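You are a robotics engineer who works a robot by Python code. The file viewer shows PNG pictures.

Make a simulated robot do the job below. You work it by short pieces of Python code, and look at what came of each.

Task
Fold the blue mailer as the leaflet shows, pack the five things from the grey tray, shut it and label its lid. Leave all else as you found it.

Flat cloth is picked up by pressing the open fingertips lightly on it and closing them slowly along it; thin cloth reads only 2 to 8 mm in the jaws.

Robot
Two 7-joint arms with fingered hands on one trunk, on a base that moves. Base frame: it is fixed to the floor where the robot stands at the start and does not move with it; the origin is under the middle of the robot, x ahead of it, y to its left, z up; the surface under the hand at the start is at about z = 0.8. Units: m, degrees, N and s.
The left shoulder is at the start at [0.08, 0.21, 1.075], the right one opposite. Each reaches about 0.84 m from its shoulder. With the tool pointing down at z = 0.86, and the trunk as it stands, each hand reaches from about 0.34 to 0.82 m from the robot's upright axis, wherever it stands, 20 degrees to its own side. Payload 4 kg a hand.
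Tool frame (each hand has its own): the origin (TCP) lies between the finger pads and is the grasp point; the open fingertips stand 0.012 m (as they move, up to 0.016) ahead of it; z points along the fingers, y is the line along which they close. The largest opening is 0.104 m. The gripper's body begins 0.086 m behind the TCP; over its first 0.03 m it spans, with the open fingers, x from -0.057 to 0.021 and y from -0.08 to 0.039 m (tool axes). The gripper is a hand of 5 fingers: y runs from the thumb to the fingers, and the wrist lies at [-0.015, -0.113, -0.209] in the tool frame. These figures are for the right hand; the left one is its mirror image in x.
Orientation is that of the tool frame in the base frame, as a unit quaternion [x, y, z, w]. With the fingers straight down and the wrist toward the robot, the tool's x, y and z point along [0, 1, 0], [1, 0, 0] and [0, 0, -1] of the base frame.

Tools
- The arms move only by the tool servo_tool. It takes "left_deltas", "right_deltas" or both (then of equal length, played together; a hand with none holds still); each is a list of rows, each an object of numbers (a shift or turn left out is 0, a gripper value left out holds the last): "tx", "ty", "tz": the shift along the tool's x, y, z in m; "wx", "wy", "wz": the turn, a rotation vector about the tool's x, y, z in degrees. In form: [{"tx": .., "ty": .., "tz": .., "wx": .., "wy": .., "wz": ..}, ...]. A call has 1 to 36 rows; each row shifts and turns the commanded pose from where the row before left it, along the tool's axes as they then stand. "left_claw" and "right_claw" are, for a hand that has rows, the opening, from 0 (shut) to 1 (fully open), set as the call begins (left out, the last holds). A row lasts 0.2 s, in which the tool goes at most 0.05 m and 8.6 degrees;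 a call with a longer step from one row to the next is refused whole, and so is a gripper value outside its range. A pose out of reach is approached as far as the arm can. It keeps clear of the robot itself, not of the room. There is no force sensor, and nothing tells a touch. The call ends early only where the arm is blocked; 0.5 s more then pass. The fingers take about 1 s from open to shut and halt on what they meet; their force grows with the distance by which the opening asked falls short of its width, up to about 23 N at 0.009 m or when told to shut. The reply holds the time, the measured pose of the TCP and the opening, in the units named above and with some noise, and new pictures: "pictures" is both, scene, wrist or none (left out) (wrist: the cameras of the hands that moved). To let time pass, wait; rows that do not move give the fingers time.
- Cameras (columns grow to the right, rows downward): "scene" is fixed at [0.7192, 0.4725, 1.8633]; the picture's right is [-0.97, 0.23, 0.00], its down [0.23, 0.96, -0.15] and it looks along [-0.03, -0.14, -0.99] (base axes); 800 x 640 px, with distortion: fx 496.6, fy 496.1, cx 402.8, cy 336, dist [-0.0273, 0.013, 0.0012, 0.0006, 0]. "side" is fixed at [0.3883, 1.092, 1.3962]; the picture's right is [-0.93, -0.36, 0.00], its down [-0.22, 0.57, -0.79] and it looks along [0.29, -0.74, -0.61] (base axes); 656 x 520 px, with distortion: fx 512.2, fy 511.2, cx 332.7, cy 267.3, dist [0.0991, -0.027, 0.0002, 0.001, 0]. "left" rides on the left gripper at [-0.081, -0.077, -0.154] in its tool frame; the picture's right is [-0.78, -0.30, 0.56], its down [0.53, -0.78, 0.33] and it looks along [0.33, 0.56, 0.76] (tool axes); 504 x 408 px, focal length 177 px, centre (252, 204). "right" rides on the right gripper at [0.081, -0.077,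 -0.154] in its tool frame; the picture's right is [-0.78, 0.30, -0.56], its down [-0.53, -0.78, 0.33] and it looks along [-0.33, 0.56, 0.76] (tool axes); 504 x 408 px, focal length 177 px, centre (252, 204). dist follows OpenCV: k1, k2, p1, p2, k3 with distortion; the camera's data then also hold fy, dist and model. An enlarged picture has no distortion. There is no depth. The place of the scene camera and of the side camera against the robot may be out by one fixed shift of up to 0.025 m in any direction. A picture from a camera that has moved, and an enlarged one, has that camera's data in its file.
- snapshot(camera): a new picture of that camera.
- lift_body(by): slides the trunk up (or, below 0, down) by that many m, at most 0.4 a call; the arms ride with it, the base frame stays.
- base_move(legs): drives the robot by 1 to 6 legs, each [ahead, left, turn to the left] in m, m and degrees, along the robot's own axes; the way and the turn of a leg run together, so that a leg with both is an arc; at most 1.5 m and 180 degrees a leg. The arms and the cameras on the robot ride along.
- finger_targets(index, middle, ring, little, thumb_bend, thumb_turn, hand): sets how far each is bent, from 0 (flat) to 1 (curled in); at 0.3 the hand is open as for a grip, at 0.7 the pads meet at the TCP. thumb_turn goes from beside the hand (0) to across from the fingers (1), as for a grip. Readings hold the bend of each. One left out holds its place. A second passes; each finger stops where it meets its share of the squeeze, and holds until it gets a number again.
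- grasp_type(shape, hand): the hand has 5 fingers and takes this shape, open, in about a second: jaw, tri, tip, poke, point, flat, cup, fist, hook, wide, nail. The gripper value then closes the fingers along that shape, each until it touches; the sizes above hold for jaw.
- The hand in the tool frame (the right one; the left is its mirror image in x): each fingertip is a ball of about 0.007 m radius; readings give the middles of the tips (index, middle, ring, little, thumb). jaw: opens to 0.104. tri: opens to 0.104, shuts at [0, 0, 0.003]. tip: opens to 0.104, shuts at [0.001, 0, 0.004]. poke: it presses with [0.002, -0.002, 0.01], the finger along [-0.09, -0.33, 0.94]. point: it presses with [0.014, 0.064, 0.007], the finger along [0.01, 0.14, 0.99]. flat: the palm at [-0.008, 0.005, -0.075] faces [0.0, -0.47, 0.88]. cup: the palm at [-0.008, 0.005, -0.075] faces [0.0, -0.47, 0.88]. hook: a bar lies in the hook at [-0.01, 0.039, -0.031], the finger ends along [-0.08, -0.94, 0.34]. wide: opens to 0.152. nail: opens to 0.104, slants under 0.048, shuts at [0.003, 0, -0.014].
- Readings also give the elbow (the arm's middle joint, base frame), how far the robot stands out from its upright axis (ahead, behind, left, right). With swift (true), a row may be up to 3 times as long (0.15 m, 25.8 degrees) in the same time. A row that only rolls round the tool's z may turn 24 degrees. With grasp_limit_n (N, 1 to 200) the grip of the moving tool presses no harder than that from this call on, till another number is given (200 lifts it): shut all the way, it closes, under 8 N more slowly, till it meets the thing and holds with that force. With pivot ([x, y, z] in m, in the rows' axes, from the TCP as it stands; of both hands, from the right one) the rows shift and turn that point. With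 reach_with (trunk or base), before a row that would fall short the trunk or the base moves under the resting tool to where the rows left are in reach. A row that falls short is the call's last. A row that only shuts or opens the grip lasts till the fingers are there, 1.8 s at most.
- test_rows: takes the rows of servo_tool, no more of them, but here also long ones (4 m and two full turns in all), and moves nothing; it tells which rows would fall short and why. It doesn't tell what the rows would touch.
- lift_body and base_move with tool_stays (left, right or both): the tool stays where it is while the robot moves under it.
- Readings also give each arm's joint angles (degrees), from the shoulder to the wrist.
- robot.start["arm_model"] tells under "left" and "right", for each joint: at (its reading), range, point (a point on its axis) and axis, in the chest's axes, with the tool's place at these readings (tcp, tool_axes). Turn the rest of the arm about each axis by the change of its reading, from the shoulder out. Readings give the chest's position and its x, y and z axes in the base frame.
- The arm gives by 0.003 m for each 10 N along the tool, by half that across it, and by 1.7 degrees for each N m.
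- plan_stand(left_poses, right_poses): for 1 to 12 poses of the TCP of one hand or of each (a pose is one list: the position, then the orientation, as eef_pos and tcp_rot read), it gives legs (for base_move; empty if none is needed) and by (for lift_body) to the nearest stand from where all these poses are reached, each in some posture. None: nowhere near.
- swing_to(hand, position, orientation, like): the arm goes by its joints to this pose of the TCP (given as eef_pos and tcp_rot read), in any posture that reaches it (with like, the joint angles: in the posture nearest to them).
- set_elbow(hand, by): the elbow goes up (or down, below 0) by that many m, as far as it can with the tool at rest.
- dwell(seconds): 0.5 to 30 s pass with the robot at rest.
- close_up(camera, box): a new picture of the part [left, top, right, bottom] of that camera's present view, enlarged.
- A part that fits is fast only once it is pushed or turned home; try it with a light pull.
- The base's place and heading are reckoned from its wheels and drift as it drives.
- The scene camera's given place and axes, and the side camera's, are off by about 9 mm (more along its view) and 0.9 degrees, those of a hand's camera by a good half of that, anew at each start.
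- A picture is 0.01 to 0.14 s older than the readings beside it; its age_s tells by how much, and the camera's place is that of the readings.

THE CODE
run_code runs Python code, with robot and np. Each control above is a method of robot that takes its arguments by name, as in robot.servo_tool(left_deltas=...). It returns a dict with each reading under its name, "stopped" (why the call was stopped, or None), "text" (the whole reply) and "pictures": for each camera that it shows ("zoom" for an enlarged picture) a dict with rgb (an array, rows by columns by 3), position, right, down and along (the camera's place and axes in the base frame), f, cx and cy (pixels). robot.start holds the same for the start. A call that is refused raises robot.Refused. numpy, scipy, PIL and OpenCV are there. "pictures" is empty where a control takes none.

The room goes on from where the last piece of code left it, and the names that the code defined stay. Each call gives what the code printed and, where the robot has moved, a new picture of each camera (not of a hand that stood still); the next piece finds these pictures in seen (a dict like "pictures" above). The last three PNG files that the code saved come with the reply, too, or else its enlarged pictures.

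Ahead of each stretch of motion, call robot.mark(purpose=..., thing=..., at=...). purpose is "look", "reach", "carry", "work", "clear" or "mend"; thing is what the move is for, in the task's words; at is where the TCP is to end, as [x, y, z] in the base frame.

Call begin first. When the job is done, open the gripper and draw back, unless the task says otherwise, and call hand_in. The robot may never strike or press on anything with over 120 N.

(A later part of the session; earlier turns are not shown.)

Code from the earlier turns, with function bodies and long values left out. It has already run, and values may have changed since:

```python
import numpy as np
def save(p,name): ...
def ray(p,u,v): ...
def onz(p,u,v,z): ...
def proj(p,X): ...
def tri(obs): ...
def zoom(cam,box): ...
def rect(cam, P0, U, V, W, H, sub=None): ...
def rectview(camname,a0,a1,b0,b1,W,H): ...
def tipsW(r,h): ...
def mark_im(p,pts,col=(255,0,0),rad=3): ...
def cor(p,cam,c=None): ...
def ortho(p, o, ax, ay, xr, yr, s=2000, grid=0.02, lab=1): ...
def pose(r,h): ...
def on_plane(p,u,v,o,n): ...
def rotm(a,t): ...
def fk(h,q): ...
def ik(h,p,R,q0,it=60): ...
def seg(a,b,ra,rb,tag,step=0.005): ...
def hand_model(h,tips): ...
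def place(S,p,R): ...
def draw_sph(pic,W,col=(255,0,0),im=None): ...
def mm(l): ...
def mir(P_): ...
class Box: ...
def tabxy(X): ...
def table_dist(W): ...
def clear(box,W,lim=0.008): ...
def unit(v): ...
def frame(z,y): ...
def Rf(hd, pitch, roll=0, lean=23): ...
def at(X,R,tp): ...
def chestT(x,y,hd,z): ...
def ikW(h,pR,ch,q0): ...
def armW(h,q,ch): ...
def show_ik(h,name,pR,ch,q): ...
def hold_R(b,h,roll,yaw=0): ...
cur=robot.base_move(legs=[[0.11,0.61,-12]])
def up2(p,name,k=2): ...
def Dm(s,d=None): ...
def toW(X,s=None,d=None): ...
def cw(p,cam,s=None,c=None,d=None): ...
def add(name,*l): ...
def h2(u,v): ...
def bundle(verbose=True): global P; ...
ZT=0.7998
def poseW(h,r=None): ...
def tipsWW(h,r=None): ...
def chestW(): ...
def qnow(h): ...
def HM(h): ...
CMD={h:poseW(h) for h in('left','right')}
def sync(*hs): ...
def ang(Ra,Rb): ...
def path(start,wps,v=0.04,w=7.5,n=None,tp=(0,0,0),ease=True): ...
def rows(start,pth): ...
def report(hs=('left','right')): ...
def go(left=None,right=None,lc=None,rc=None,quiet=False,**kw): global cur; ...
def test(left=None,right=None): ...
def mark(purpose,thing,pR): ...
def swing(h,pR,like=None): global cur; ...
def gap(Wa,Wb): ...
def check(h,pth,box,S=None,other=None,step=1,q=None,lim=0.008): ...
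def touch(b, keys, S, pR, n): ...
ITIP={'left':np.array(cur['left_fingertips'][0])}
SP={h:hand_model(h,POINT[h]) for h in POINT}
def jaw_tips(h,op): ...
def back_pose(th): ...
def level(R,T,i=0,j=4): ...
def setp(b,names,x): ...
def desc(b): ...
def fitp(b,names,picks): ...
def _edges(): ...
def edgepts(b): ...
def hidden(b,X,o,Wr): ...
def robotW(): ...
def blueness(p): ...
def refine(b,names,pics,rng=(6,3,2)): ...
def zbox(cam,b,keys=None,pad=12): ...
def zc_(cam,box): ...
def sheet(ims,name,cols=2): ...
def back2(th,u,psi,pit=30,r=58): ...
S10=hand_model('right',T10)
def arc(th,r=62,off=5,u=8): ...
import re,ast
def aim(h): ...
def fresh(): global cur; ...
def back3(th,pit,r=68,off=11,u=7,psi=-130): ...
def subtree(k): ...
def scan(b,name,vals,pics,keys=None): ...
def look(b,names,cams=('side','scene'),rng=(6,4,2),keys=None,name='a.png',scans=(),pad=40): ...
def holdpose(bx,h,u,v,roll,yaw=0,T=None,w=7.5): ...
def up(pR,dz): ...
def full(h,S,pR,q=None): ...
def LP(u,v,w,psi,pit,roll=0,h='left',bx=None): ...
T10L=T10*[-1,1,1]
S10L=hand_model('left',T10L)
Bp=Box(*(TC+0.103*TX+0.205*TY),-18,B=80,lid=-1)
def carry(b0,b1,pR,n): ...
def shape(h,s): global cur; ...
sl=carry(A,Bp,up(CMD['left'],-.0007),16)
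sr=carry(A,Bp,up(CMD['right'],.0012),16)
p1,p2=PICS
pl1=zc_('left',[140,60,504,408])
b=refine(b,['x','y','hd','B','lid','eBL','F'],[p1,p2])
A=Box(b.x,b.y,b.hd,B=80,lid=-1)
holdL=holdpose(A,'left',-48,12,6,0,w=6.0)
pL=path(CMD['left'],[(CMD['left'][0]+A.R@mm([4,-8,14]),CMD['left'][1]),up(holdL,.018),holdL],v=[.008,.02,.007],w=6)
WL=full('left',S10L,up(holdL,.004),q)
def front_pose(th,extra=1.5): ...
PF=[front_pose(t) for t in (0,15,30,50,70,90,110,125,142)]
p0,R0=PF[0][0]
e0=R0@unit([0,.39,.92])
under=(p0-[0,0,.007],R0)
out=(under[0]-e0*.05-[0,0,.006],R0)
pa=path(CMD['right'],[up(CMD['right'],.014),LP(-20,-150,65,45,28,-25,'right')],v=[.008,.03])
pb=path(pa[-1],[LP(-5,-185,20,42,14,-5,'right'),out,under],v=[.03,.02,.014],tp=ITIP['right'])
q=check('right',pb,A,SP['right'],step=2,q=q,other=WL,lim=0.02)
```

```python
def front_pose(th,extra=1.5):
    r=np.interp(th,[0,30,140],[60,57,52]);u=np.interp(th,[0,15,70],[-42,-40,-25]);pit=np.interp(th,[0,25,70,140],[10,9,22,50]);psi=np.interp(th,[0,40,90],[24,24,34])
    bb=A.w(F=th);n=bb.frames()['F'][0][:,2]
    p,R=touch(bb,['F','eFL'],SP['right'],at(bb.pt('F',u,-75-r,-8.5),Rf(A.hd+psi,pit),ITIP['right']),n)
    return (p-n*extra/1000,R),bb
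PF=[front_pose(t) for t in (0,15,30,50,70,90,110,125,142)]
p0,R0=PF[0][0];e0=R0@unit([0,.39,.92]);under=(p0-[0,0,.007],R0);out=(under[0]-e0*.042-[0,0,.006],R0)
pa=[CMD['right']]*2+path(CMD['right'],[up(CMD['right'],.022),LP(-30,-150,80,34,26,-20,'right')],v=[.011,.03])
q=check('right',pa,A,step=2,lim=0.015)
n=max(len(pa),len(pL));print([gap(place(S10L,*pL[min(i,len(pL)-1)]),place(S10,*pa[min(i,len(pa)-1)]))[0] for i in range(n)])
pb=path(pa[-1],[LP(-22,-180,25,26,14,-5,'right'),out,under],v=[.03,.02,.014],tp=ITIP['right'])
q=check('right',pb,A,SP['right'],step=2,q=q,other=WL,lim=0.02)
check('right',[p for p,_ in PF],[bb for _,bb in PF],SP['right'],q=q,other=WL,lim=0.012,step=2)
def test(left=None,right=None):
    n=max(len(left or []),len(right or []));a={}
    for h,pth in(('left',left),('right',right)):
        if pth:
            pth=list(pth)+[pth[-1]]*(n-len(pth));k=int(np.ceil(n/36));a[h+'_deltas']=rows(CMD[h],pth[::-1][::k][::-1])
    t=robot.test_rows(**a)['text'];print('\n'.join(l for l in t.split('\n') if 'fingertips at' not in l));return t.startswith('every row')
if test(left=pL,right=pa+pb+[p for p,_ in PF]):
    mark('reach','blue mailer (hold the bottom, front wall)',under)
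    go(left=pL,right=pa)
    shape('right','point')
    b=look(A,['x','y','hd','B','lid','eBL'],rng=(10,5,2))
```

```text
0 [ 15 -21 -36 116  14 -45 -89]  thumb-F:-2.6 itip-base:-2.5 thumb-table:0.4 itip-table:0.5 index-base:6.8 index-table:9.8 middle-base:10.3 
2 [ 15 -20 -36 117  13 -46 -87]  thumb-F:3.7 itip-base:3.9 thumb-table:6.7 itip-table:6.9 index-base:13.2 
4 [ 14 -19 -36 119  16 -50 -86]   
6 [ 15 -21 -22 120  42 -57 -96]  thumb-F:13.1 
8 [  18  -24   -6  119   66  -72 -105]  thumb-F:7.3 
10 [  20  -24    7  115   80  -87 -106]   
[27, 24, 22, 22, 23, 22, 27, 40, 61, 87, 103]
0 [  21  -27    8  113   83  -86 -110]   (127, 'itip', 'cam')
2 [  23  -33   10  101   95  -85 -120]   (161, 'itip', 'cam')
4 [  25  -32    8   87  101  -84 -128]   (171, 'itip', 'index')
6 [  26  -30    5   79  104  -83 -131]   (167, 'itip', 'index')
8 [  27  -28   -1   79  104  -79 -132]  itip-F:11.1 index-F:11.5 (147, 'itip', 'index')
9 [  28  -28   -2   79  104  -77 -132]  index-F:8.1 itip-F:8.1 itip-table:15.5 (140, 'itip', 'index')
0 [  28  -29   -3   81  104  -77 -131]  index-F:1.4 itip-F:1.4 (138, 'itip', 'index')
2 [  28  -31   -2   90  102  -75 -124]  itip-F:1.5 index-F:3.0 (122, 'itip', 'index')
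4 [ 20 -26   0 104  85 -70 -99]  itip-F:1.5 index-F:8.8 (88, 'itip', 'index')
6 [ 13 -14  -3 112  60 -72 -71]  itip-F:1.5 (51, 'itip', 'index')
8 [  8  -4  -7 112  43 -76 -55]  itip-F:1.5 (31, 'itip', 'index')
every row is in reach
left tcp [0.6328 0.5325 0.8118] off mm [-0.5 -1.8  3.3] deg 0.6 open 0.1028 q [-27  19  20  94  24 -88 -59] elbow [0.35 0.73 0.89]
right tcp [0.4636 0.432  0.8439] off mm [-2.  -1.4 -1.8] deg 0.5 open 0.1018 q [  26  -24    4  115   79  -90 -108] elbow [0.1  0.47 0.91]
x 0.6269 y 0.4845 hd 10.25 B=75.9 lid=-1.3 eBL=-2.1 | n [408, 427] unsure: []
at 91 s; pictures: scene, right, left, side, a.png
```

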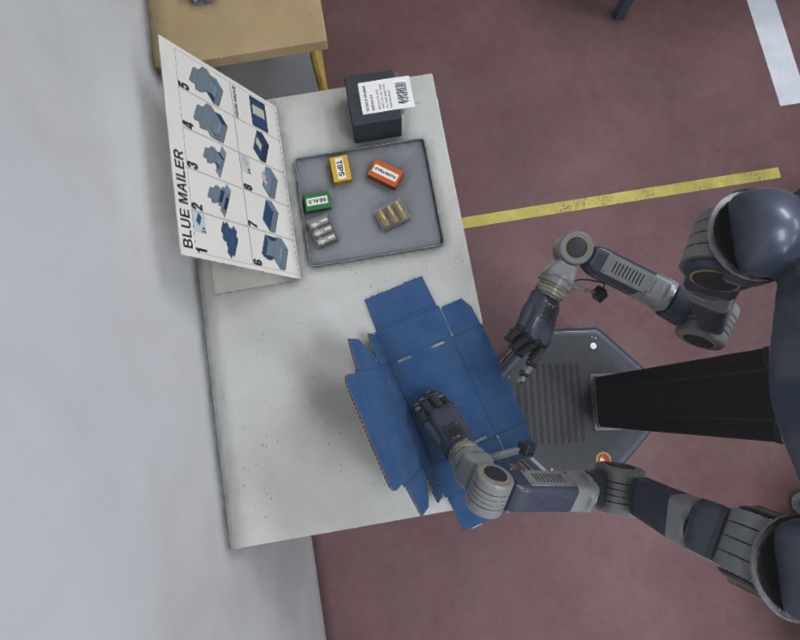

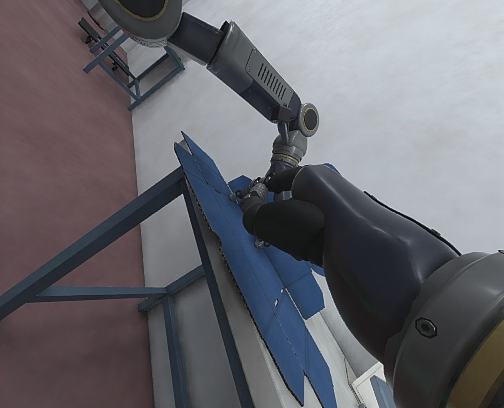

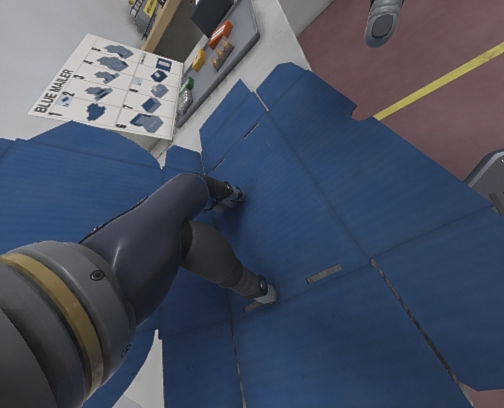

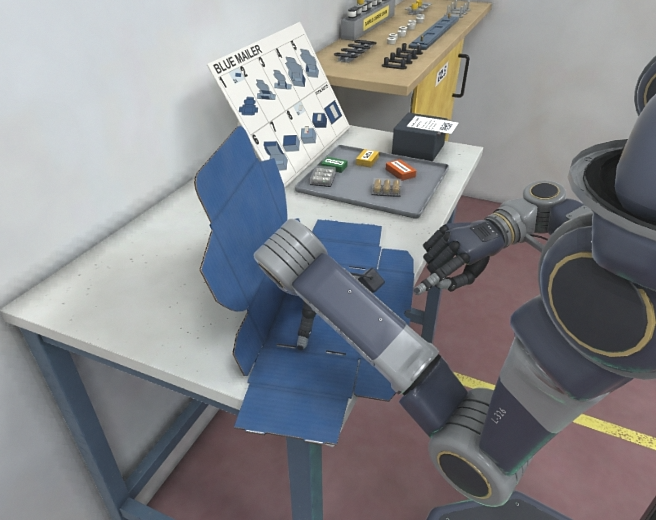

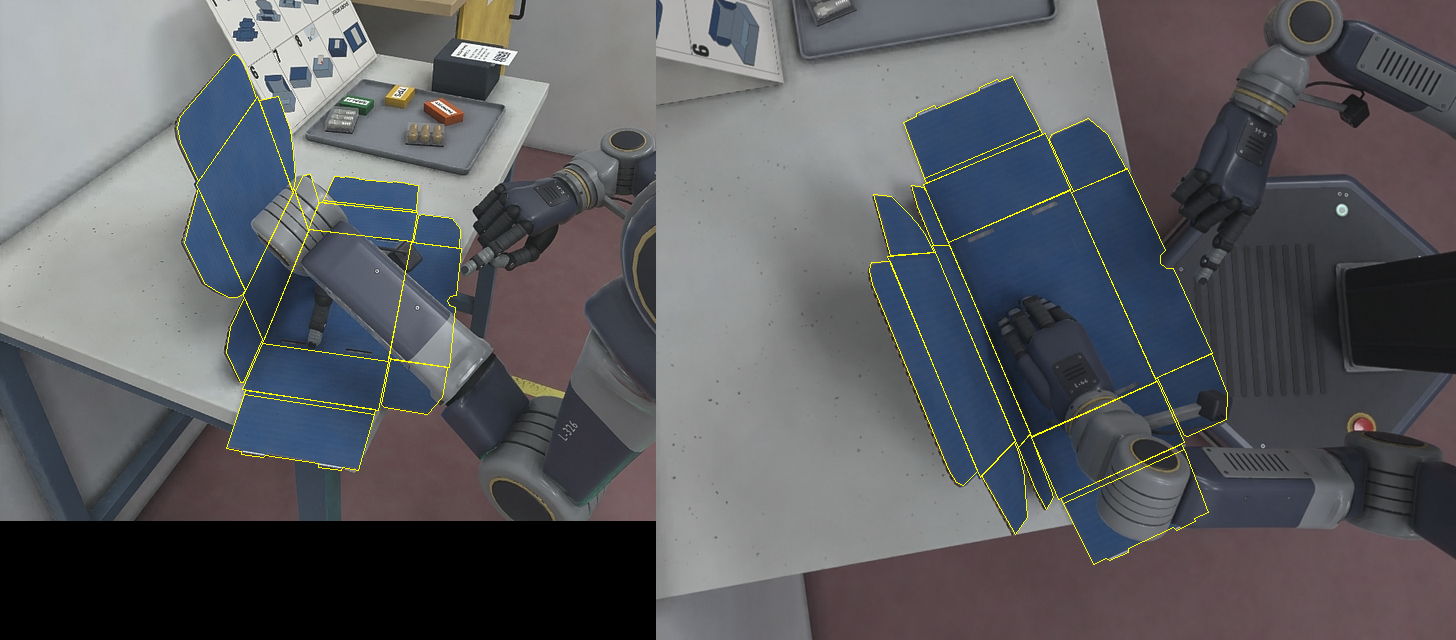

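```python
A=Box(b.x,b.y,b.hd,B=76,lid=-1)
go(right=pb,left=[up(CMD['left'],-.0005),up(CMD['left'],-.001)],quiet=True);print(cur['right_fingertips'],np.round(A.B(tipsWW('right')[0]),1))
mark('work','blue mailer (fold the front wall)',PF[-1][0])
go(right=path(CMD['right'],[p for p,_ in PF],v=.011,tp=ITIP['right']));report(['left']);print(cur['t'],cur['right_fingertips'][0])
b=look(A.w(F=135),['x','y','hd','B','F','eFL','eFR'],cams=('side','scene','left'),scans=[('F',100,150,1)])
print(clear(b,place(HM('right'),*poseW('right')),0.01))
```

```text
STOPPED stopped in row 5 (right hand): the arm was blocked (arm near the robot's body); the commanded pose is now the measured one
left tcp [0.6335 0.5348 0.813 ] off mm [0.2 0.5 5.5] deg 0.7 open 0.0978 q [-27  19  19  95  24 -88 -59] elbow [0.35 0.74 0.88]
right tcp [0.4323 0.4337 0.791 ] off mm [-33.9 -37.7  65.1] deg 11.6 open 0.0 q [  19  -34   12  100   98  -82 -121] elbow [0.06 0.47 0.94]
[[0.0126, 0.0601, 0.0022], [-0.0098, -0.0068, -0.0577], [-0.0253, -0.0093, -0.0616], [-0.0367, -0.0085, -0.0659], [0.0188, 0.0308, -0.0273]] [ -20.7 -175.3   34. ]
right tcp [0.5152 0.4394 0.8873] off mm [-34.1 -10.9  64.4] deg 11.6 open 0.0 q [ -3   3   2 126  36 -96 -49] elbow [0.2  0.38 0.87]
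left tcp [0.6334 0.5348 0.8132] off mm [0.1 0.5 5.7] deg 0.4 open 0.0948 q [-27  19  19  95  23 -88 -58] elbow [0.35 0.74 0.88]
96.8 [0.0126, 0.0601, 0.0022]
x 0.6273 y 0.4845 hd 10.22 F=96.6 B=75.7 lid=-1.0 eFL=-2.3 | n [334, 415, 207] unsure: []
at 97 s; pictures: scene, right, left, side, a.png
```

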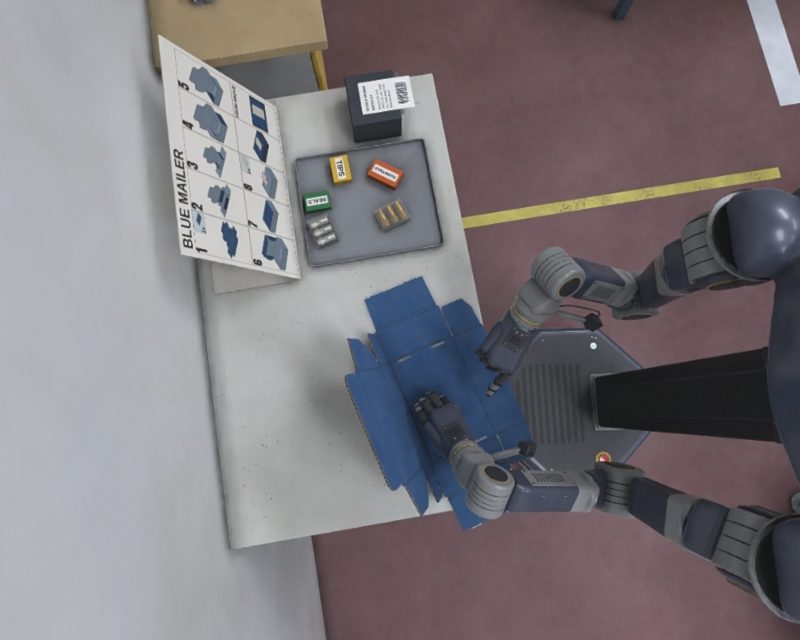

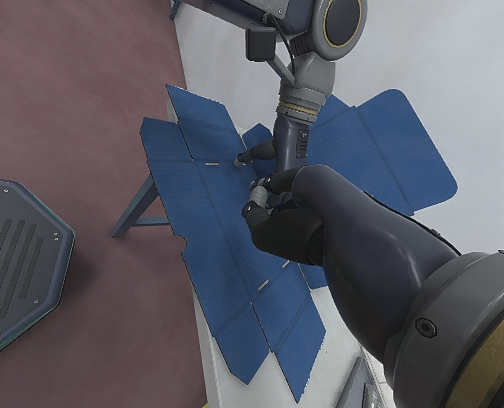

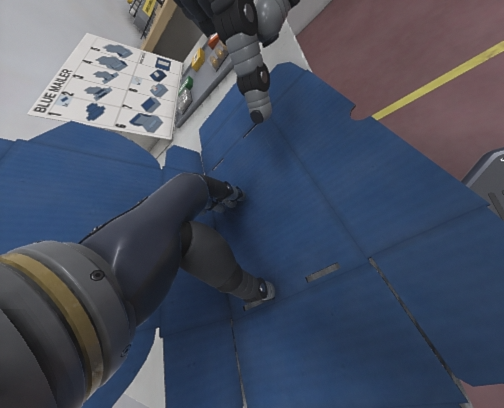

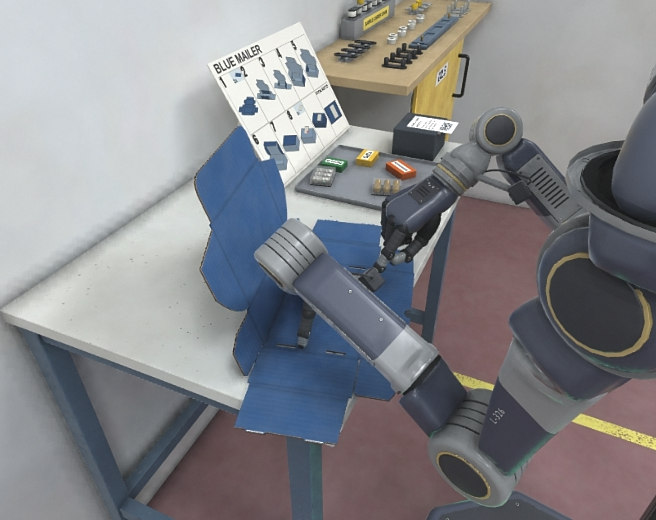

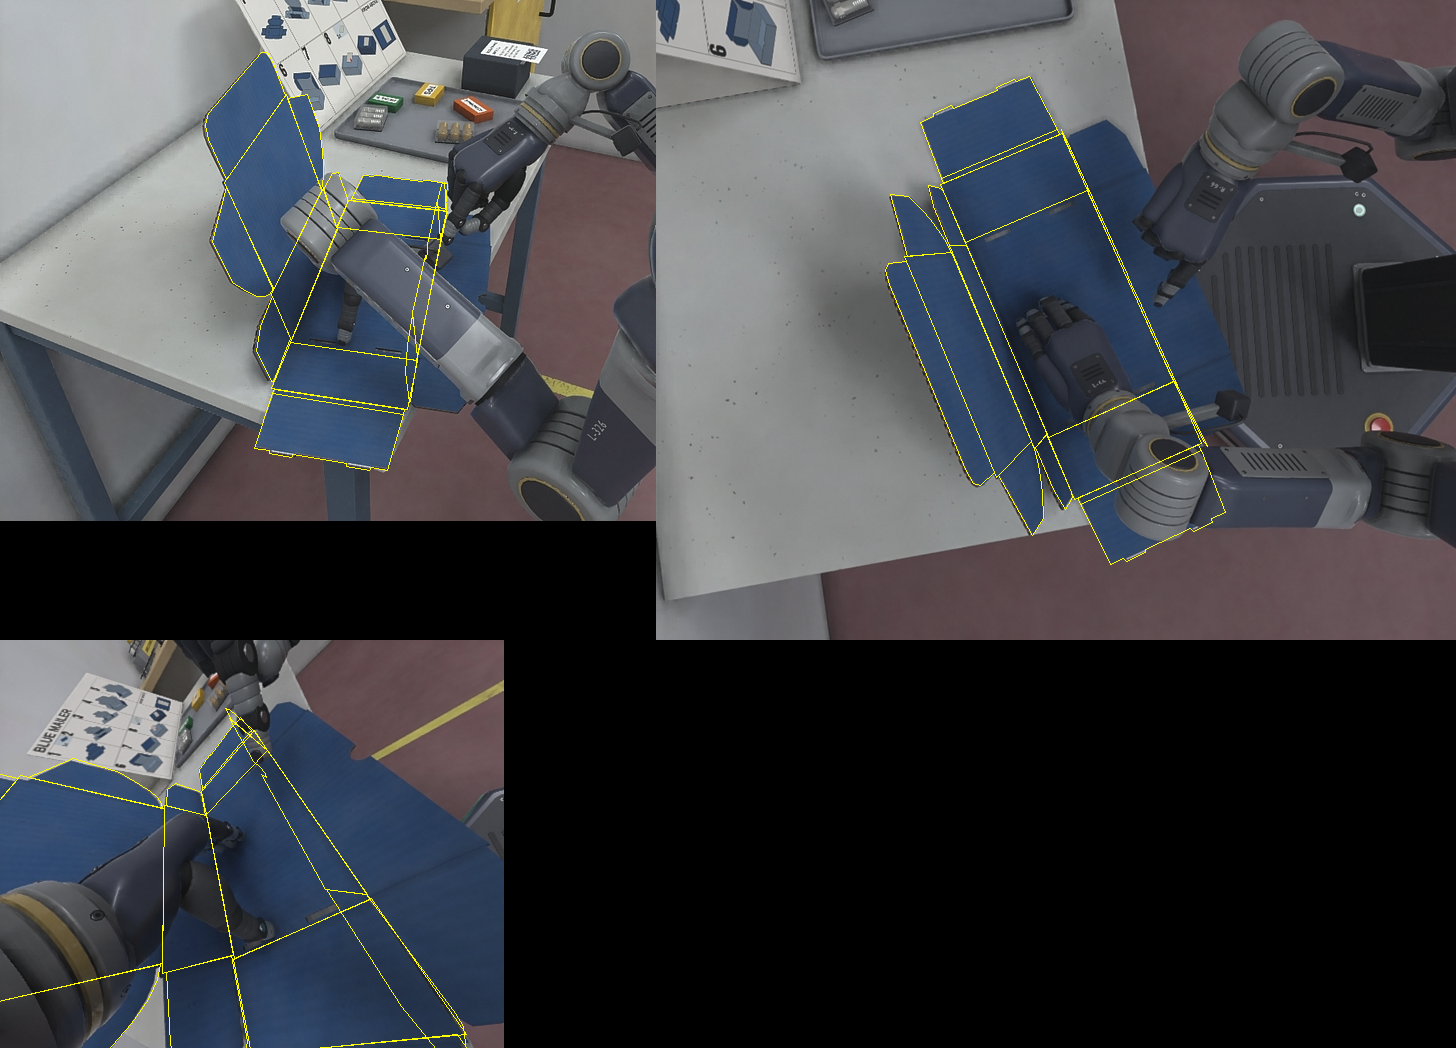

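```python
class Stop(Exception): pass
def resync(h):
    r=robot.test_rows(**{h+'_deltas':[{'tx':0}]});X=toW(np.array(ast.literal_eval(re.search(r'\[\[.*\]\]',r['text']).group(0))))
    p,R=poseW(h);d=(X-tipsWW(h)).mean(0);CMD[h]=(p+d,R);print('resync',h,np.round(d*1000,1))
def go(left=None,right=None,lc=None,rc=None,quiet=False,**kw):
    global cur
    n=max(len(left or []),len(right or []));Pp={}
    for h,pth in(('left',left),('right',right)):
        if pth: Pp[h]=list(pth)+[pth[-1]]*(n-len(pth))
    k=int(np.ceil(n/36));m=int(np.ceil(n/k))
    for i in range(0,n,m):
        a=dict(kw)
        for h in Pp: a[h+'_deltas']=rows(CMD[h],Pp[h][i:i+m])
        if lc is not None and i==0:a['left_claw']=lc
        if rc is not None and i==0:a['right_claw']=rc
        cur=robot.servo_tool(**a)
        for h in Pp: CMD[h]=Pp[h][i:i+m][-1]
        if cur['stopped']:
            print('STOPPED',cur['stopped']);report(Pp)
            for h in Pp: resync(h)
            raise Stop(cur['stopped'])
    if not quiet: report(Pp)
    return True
resync('right');print(aim('left'))
A=Box(b.x,b.y,b.hd,B=76,lid=-1)
def front_pose(th,extra=1.5):
    r=np.interp(th,[0,30,140],[61,58,52]);u=np.interp(th,[0,15,70],[-62,-58,-28]);pit=np.interp(th,[0,25,70,140],[10,9,22,50]);psi=np.interp(th,[0,40,90],[35,35,38])
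    bb=A.w(F=th);n=bb.frames()['F'][0][:,2]
    p,R=touch(bb,['F','eFL'],SP['right'],at(bb.pt('F',u,-75-r,-8.5),Rf(A.hd+psi,pit,np.interp(th,[0,60],[8,0])),ITIP['right']),n)
    return (p-n*extra/1000,R),bb
PF=[front_pose(t) for t in (0,15,30,50,70,90,110,125,142)]
p0,R0=PF[0][0];under=(p0-[0,0,.007],R0)
pb=path(CMD['right'],[LP(-25,-150,55,48,25,3,'right'),LP(-40,-166,8,42,13,8,'right'),(under[0]+A.R@mm([8,-20,-2]),R0),under],v=[.035,.03,.02,.012],tp=ITIP['right'])
q=check('right',pb,A,SP['right'],step=2,other=WL,lim=0.014)
check('right',[p for p,_ in PF],[bb for _,bb in PF],SP['right'],q=q,other=WL,lim=0.012,step=2)
pf=path(under,[p for p,_ in PF],v=.011,tp=ITIP['right']);print(len(pb),len(pf));test(right=pb);test(right=pb+pf)
```

```text
resync right [ 0.1 -0.8  0.6]
(array([-0.1813,  0.1854,  5.3416]), array([-0.3949, -0.445 , -0.54  ]))
0 [ -1   0   5 126  42 -94 -53]   (64, 'itip', 'palm')
2 [  5 -12  12 120  63 -89 -71]   (96, 'itip', 'palm')
4 [  6 -17  17 106  80 -90 -88]   (124, 'itip', 'palm')
6 [   7  -23   15   91   95  -86 -105]   (154, 'itip', 'index')
8 [  10  -25    8   78  104  -81 -120]   (164, 'itip', 'index')
10 [  13  -24    3   76  107  -77 -122]  index-F:11.4 itip-F:11.4 (150, 'itip', 'thumb')
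11 [  13  -24    2   76  107  -76 -122]  index-F:8.1 itip-F:8.2 (143, 'itip', 'thumb')
0 [  13  -24    2   78  106  -76 -121]  index-F:1.4 itip-F:1.4 (141, 'itip', 'thumb')
2 [  13  -25    4   87  103  -76 -116]  itip-F:1.5 index-F:2.1 (125, 'itip', 'thumb')
4 [  8 -20   9 101  87 -74 -97]  itip-F:1.5 index-F:8.0 (88, 'itip', 'index')
6 [  1 -10   7 110  63 -74 -71]  itip-F:1.5 (51, 'itip', 'index')
8 [ -3  -1   4 110  46 -79 -57]  itip-F:1.5 (31, 'index', 'index')
12 16
every row is in reach
every row is in reach
at 100 s; pictures: scene, side
```

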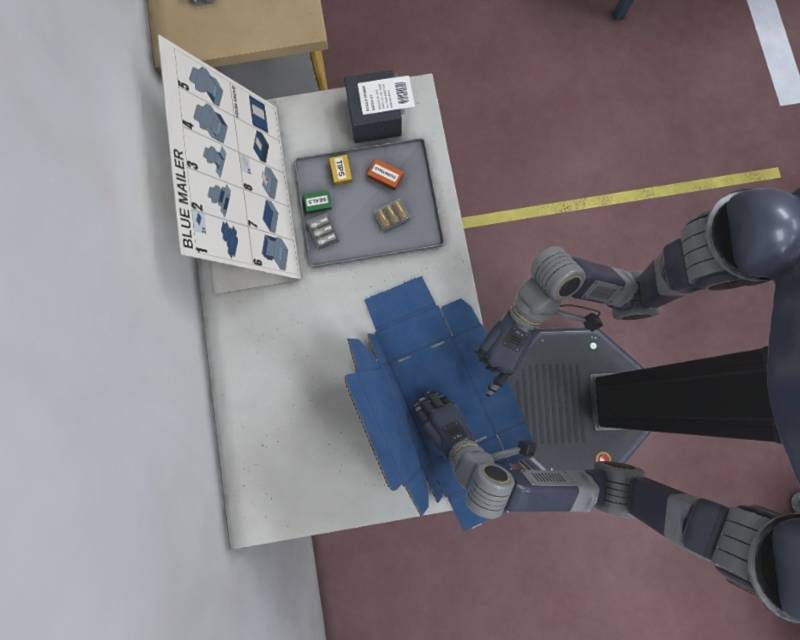

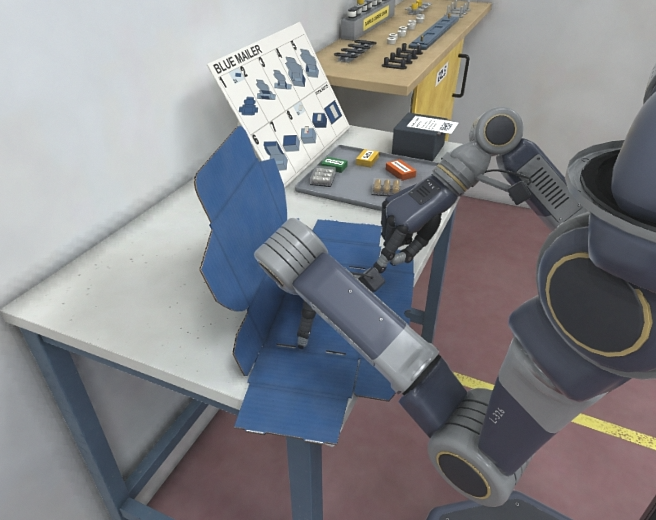

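```python
resync('left')
mark('mend','blue mailer (front wall overhang)',under)
go(right=pb,left=path(CMD['left'],[up(CMD['left'],-.0045)],v=.0015));print(np.round(A.B(tipsWW('right')[0]),1))
mark('work','blue mailer (fold the front wall)',PF[-1][0])
go(right=pf);report(['left']);print(cur['t'],cur['right_fingertips'][0])
b=look(A.w(F=135),['x','y','hd','B','F','eFL','eFR'],cams=('side','scene','left'),scans=[('F',100,150,1)])
print(clear(b,place(HM('right'),*poseW('right')),0.01))
```

```text
resync left [-0.6 -0.4 -0.5]
left tcp [0.632  0.534  0.8127] off mm [-0.8 -0.4  4.5] deg 0.3 open 0.0938 q [-27  20  19  95  24 -88 -58] elbow [0.35 0.74 0.88]
right tcp [0.4612 0.4934 0.7248] off mm [-0.7  0.5  0.5] deg 0.1 open 0.0 q [  18  -24    0   76  104  -78 -122] elbow [0.09 0.44 0.91]
[ -62.2 -136.3  -24.6]
right tcp [0.5528 0.4515 0.8242] off mm [0.2 0.8 1.3] deg 0.5 open 0.0 q [  4  -1  -2 110  47 -80 -58] elbow [0.18 0.39 0.88]
left tcp [0.6358 0.5336 0.8131] off mm [ 3.  -0.8  4.9] deg 0.5 open 0.0929 q [-27  20  19  94  23 -88 -59] elbow [0.35 0.73 0.89]
108.5 [0.0135, 0.0666, -0.0019]
x 0.6283 y 0.4818 hd 10.24 F=128.8 B=74.5 lid=-1.0 eFR=1.6 eFL=-9.3 | n [127, 129, 116] unsure: ['eFR']
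itip-F:-7.2 index-F:3.4
at 109 s; pictures: scene, right, side, a.png
```

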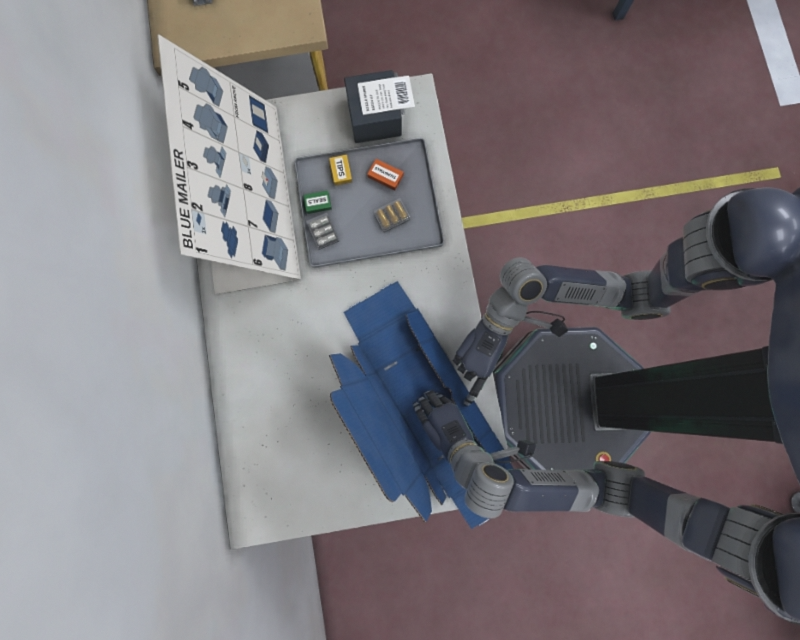

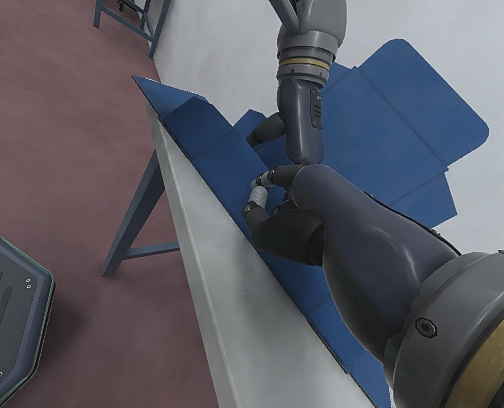

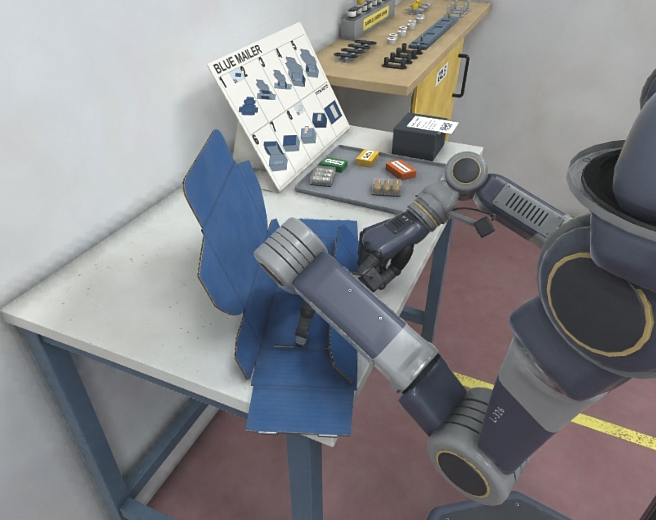

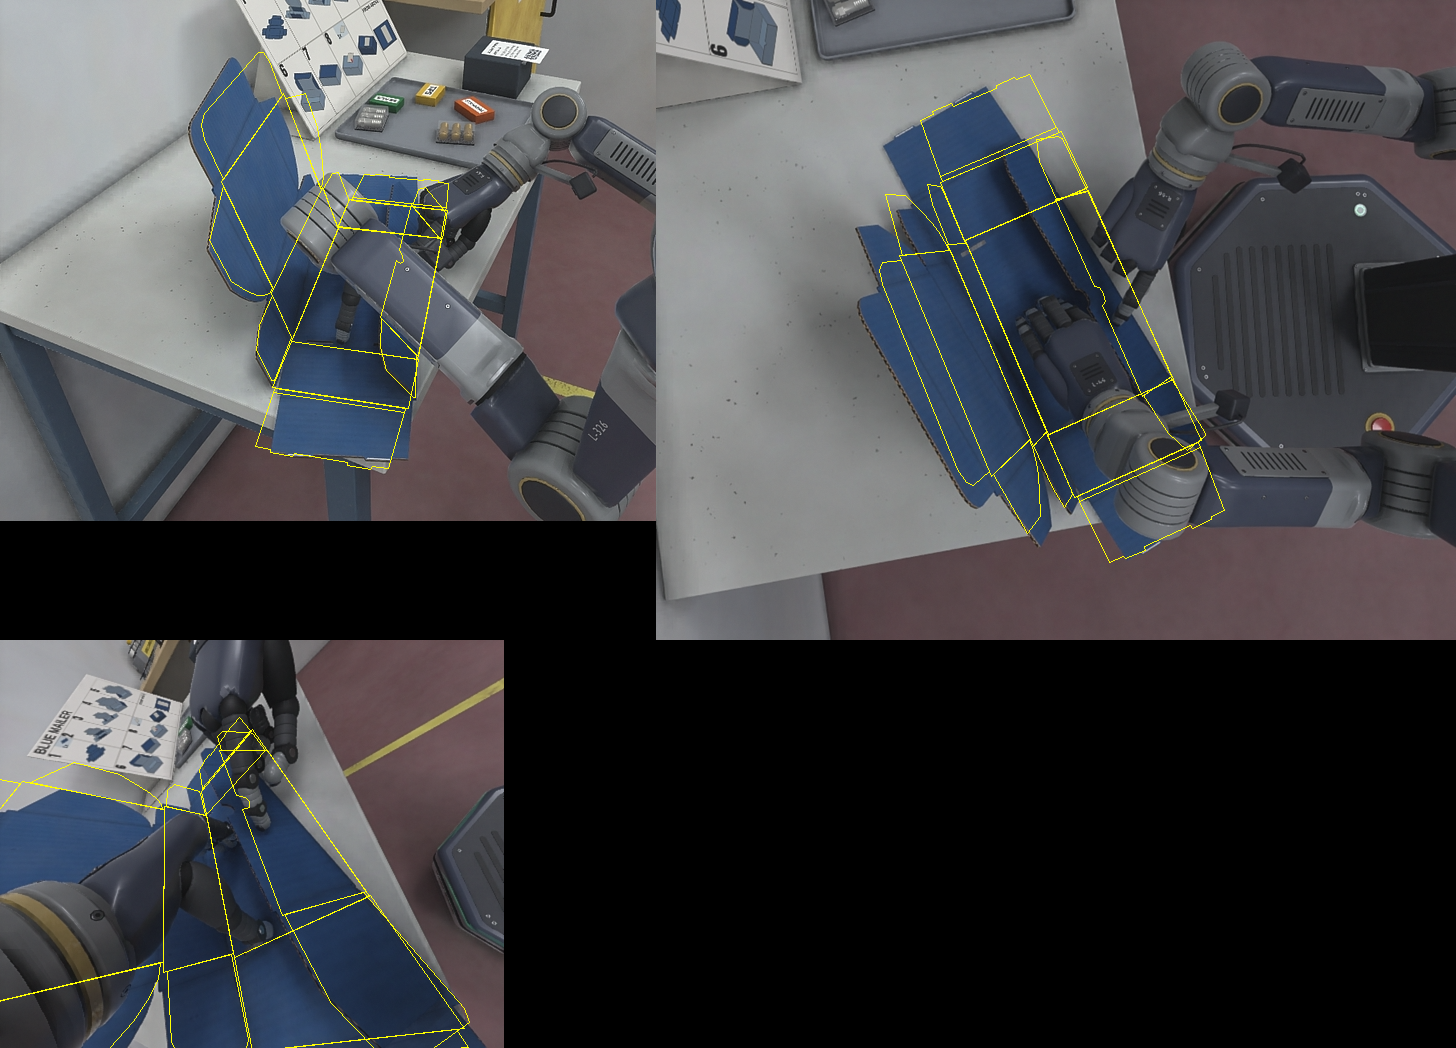

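```python
p1,p2,p3=PICS
b=fitp(A.w(F=120),['x','y','hd'],[(p2,'iR',263.5,68,883-656,146),(p2,'iR',263.5,-68,986-656,86),(p1,'iL',-263.5,68,271,455),(p1,'iL',-263.5,-68,408,459)])
b=scan(b,'F',np.arange(100,145,1.),PICS)
b=refine(b,['x','y','hd','B','lid','F','eFL','eFR'],PICS)
sheet([b.draw(p) for p in PICS],'a.png')
print(np.round(b.B(tipsWW('left')),1),np.round(b.B(tipsWW('right')),1)[0]);print(clear(b,robotW(),0.02));print(cur['left_fingertips'],cur['left_bend'])
```

```text
x 0.6448 y 0.4840 hd 17.78 F=120.0 B=76.0 lid=-1.0 res mm [ 0.1 -0.5 -0.6  0.1  0.2 -0.4 -0.   2.4]
x 0.6460 y 0.4844 hd 17.69 F=127.5 B=74.9 lid=-0.9 eFR=-2.3 eFL=-2.6 | n [323, 463, 262] unsure: []
[[   7.2   -7.9   10.6]
 [  10.3    8.3   11.9]
 [  12.7   23.2   16.9]
 [  11.8   38.    37.9]
 [-104.8   13.9   11.5]] [-40.8 -51.6  46. ]
itip-F:-0.2 itip-base:0.4 thumb-base:0.5 middle-base:1.7 itip-table:3.4 thumb-table:3.5 middle-table:4.7
[[-0.0059, 0.0583, 0.003], [0.0106, 0.0593, 0.0036], [0.0261, 0.0598, 0.0004], [0.0431, 0.0574, -0.0188], [0.0014, -0.0555, 0.0011]] [0.3, 0.3, 0.3, 0.32, 0.38, 0.98]
at 109 s; pictures: a.png
```

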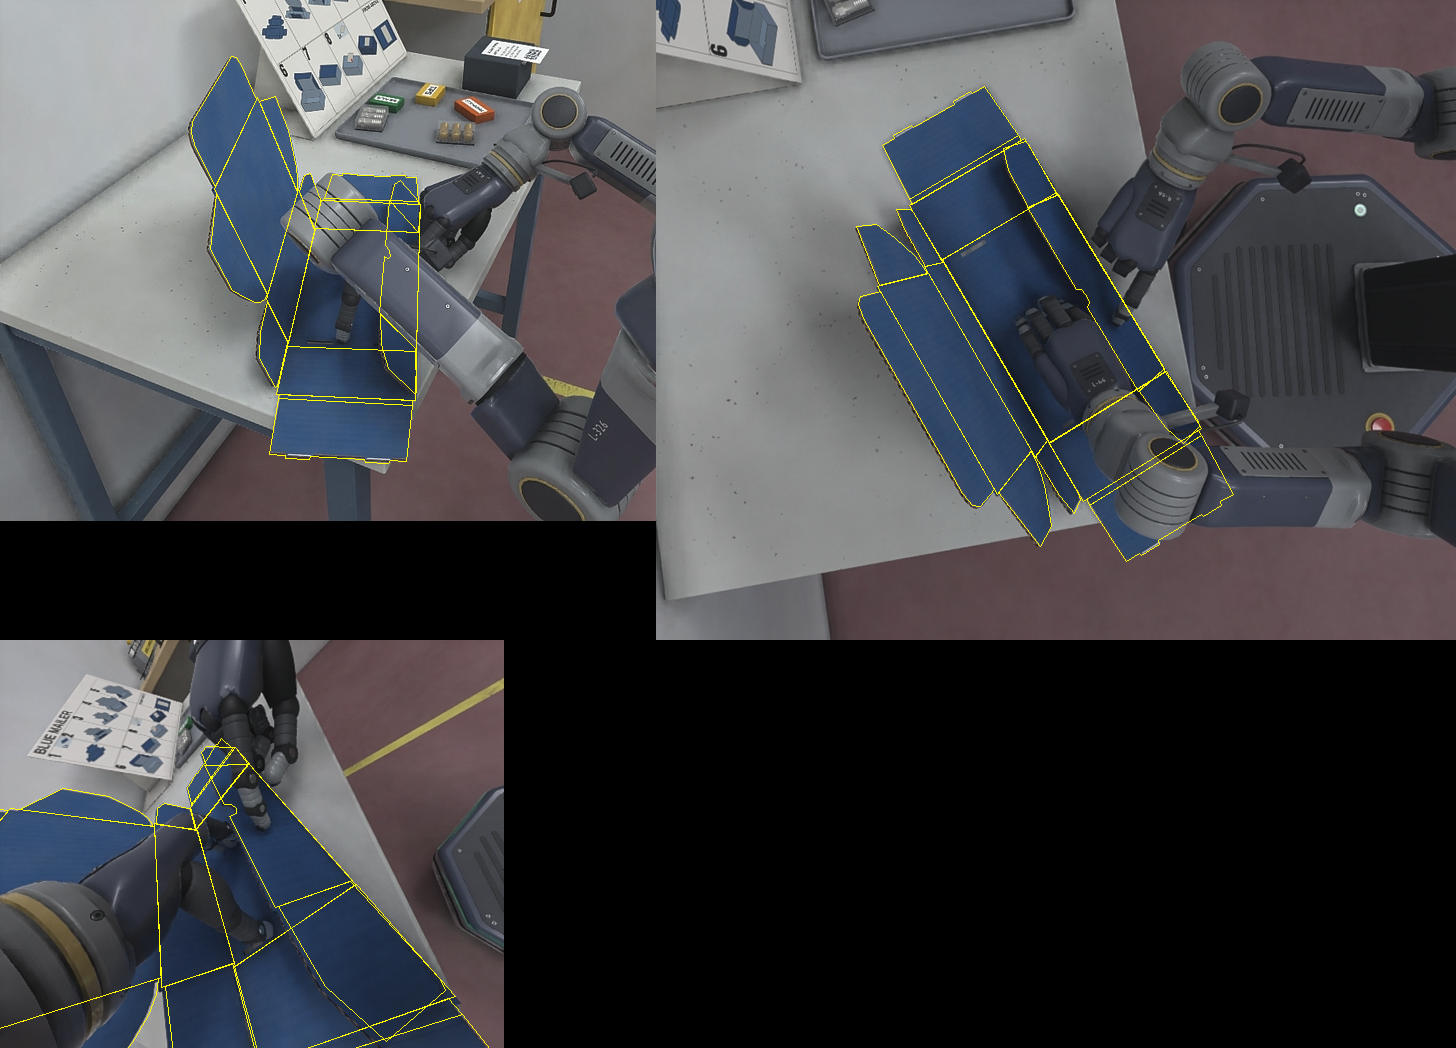

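```python
A=Box(b.x,b.y,b.hd,B=75,lid=-1)
def rot_about(pR,X,axis,deg):
    Q=rotm(unit(axis),np.radians(deg));return (X+Q@(pR[0]-X),Q@pR[1])
th_=CMD['left'][0]+CMD['left'][1]@T10L[4]
h1=rot_about(CMD['left'],th_,[0,0,1],10);h2_=up(rot_about(h1,th_,A.R[:,1],3.6),.0015)
print(np.round(A.B(h2_[0]+T10L@h2_[1].T),1))
go(left=path(CMD['left'],[h1,h2_],w=3.5));print(np.round(A.B(tipsWW('left')),1),cur['left_bend'])
p,R=CMD['right'];d=A.w(F=143).pt('F',-41,-129,-9)-A.w(F=127.5).pt('F',-41,-130,-9);print(A.R.T@d)
nx=(p+d-[0,0,.002],R)
mark('work','blue mailer (crease the front wall)',nx)
go(right=path(CMD['right'],[nx],v=.005));report(['left']);print(cur['t'],cur['right_fingertips'][0])
b=look(A.w(F=138),['x','y','hd','B','F','eFL','eFR'],cams=('side','scene','left'),scans=[('F',120,150,1)])
```

```text
[[   6.7    9.4   -0. ]
 [   7.5   26.9    0.8]
 [   6.5   43.8    6.8]
 [   4.4   56.5   27.3]
 [-109.6   10.6    7. ]]
left tcp [0.6431 0.5339 0.8135] off mm [ 0.4 -3.   7.5] deg 2.3 open 0.0983 q [-29  19  19  95  17 -84 -48] elbow [0.35 0.73 0.89]
[[  10.4    9.2    9.7]
 [  11.7   26.2   11.9]
 [  10.6   40.7   16. ]
 [   7.7   55.3   37.1]
 [-107.6    9.    11.7]] [0.3, 0.29, 0.3, 0.32, 0.34, 0.97]
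[-0.      0.0114 -0.0094]
right tcp [0.5619 0.454  0.8167] off mm [-1.5 -0.2  5.3] deg 1.2 open 0.096 q [  3   0  -2 107  47 -77 -59] elbow [0.19 0.38 0.87]
left tcp [0.6418 0.5342 0.8134] off mm [-0.9 -2.7  7.4] deg 2.5 open 0.0974 q [-29  19  19  95  17 -84 -48] elbow [0.35 0.73 0.89]
113.9 [0.0144, 0.0629, -0.0009]
x 0.6495 y 0.4860 hd 17.20 F=137.4 B=74.7 lid=-1.0 eFR=-6.2 eFL=-7.1 | n [329, 424, 238] unsure: []
at 114 s; pictures: scene, right, left, side, a.png
```

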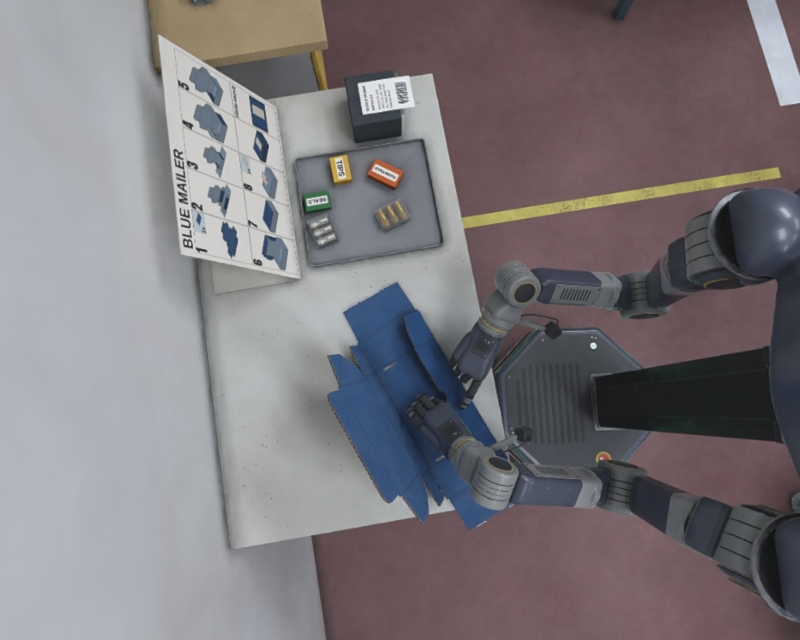

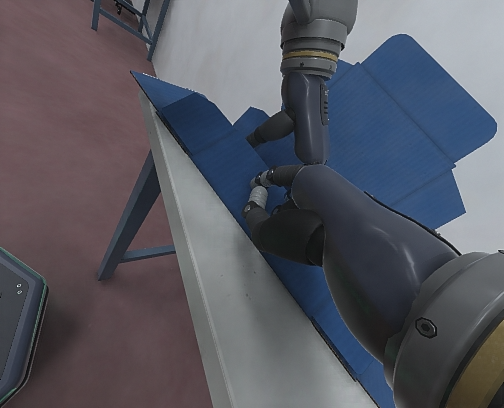

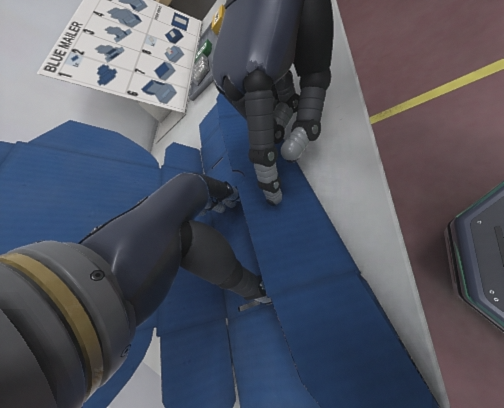

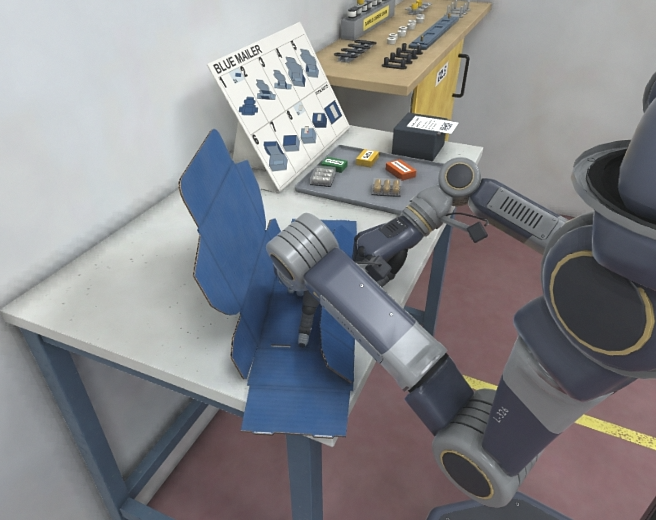

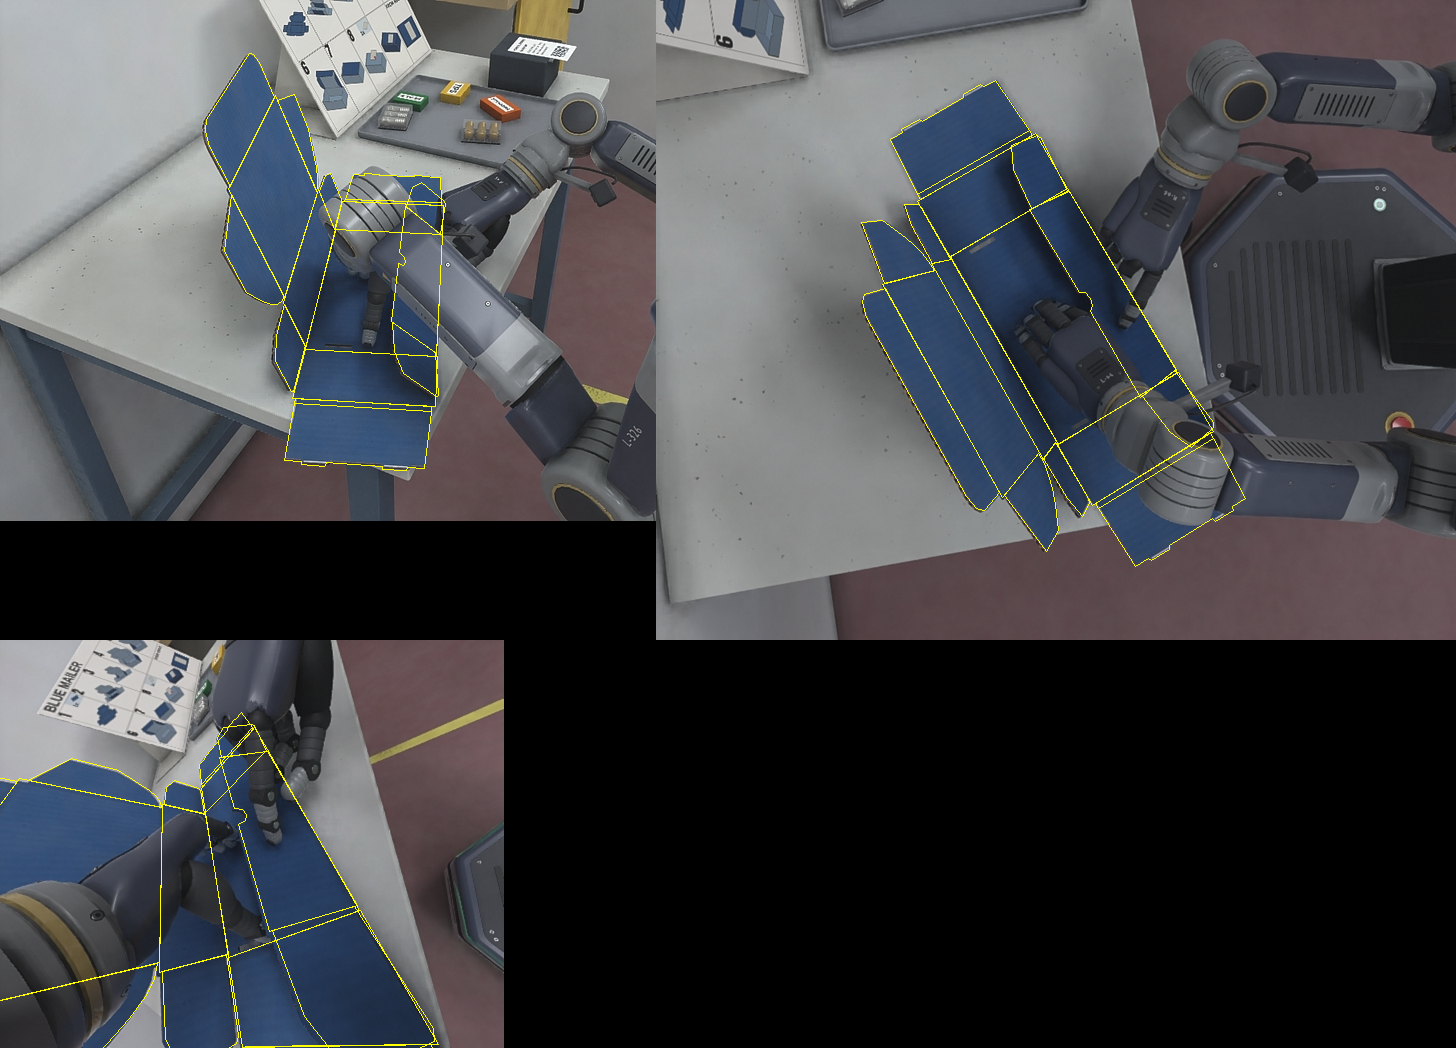

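```python
A=Box(b.x,b.y,b.hd,B=75,lid=-1);p,R=CMD['right']
nx=(p+A.R@mm([0,5,-10]),R)
mark('work','blue mailer (crease the front wall)',nx)
go(right=path(CMD['right'],[nx],v=.004));report(['left']);print(cur['t'],cur['right_fingertips'][0])
b=look(A.w(F=141,eFL=-10,eFR=-10),['x','y','hd','B','F','eFL','eFR'],cams=('side','scene','left'),scans=[('F',130,152,1,['F'])])
```

```text
right tcp [0.5655 0.4553 0.81  ] off mm [-2.7 -0.3  8.6] deg 2.3 open 0.0001 q [  3   0  -2 105  49 -76 -61] elbow [0.19 0.38 0.87]
left tcp [0.6431 0.5352 0.8129] off mm [ 0.4 -1.7  6.9] deg 2.5 open 0.0977 q [-29  19  19  95  17 -84 -48] elbow [0.35 0.73 0.89]
115.7 [0.0148, 0.0655, -0.0016]
x 0.6524 y 0.4880 hd 16.12 F=140.8 B=74.7 lid=-1.0 eFR=-13.5 eFL=-15.0 | n [336, 414, 197] unsure: []
at 116 s; pictures: scene, right, side, a.png
```

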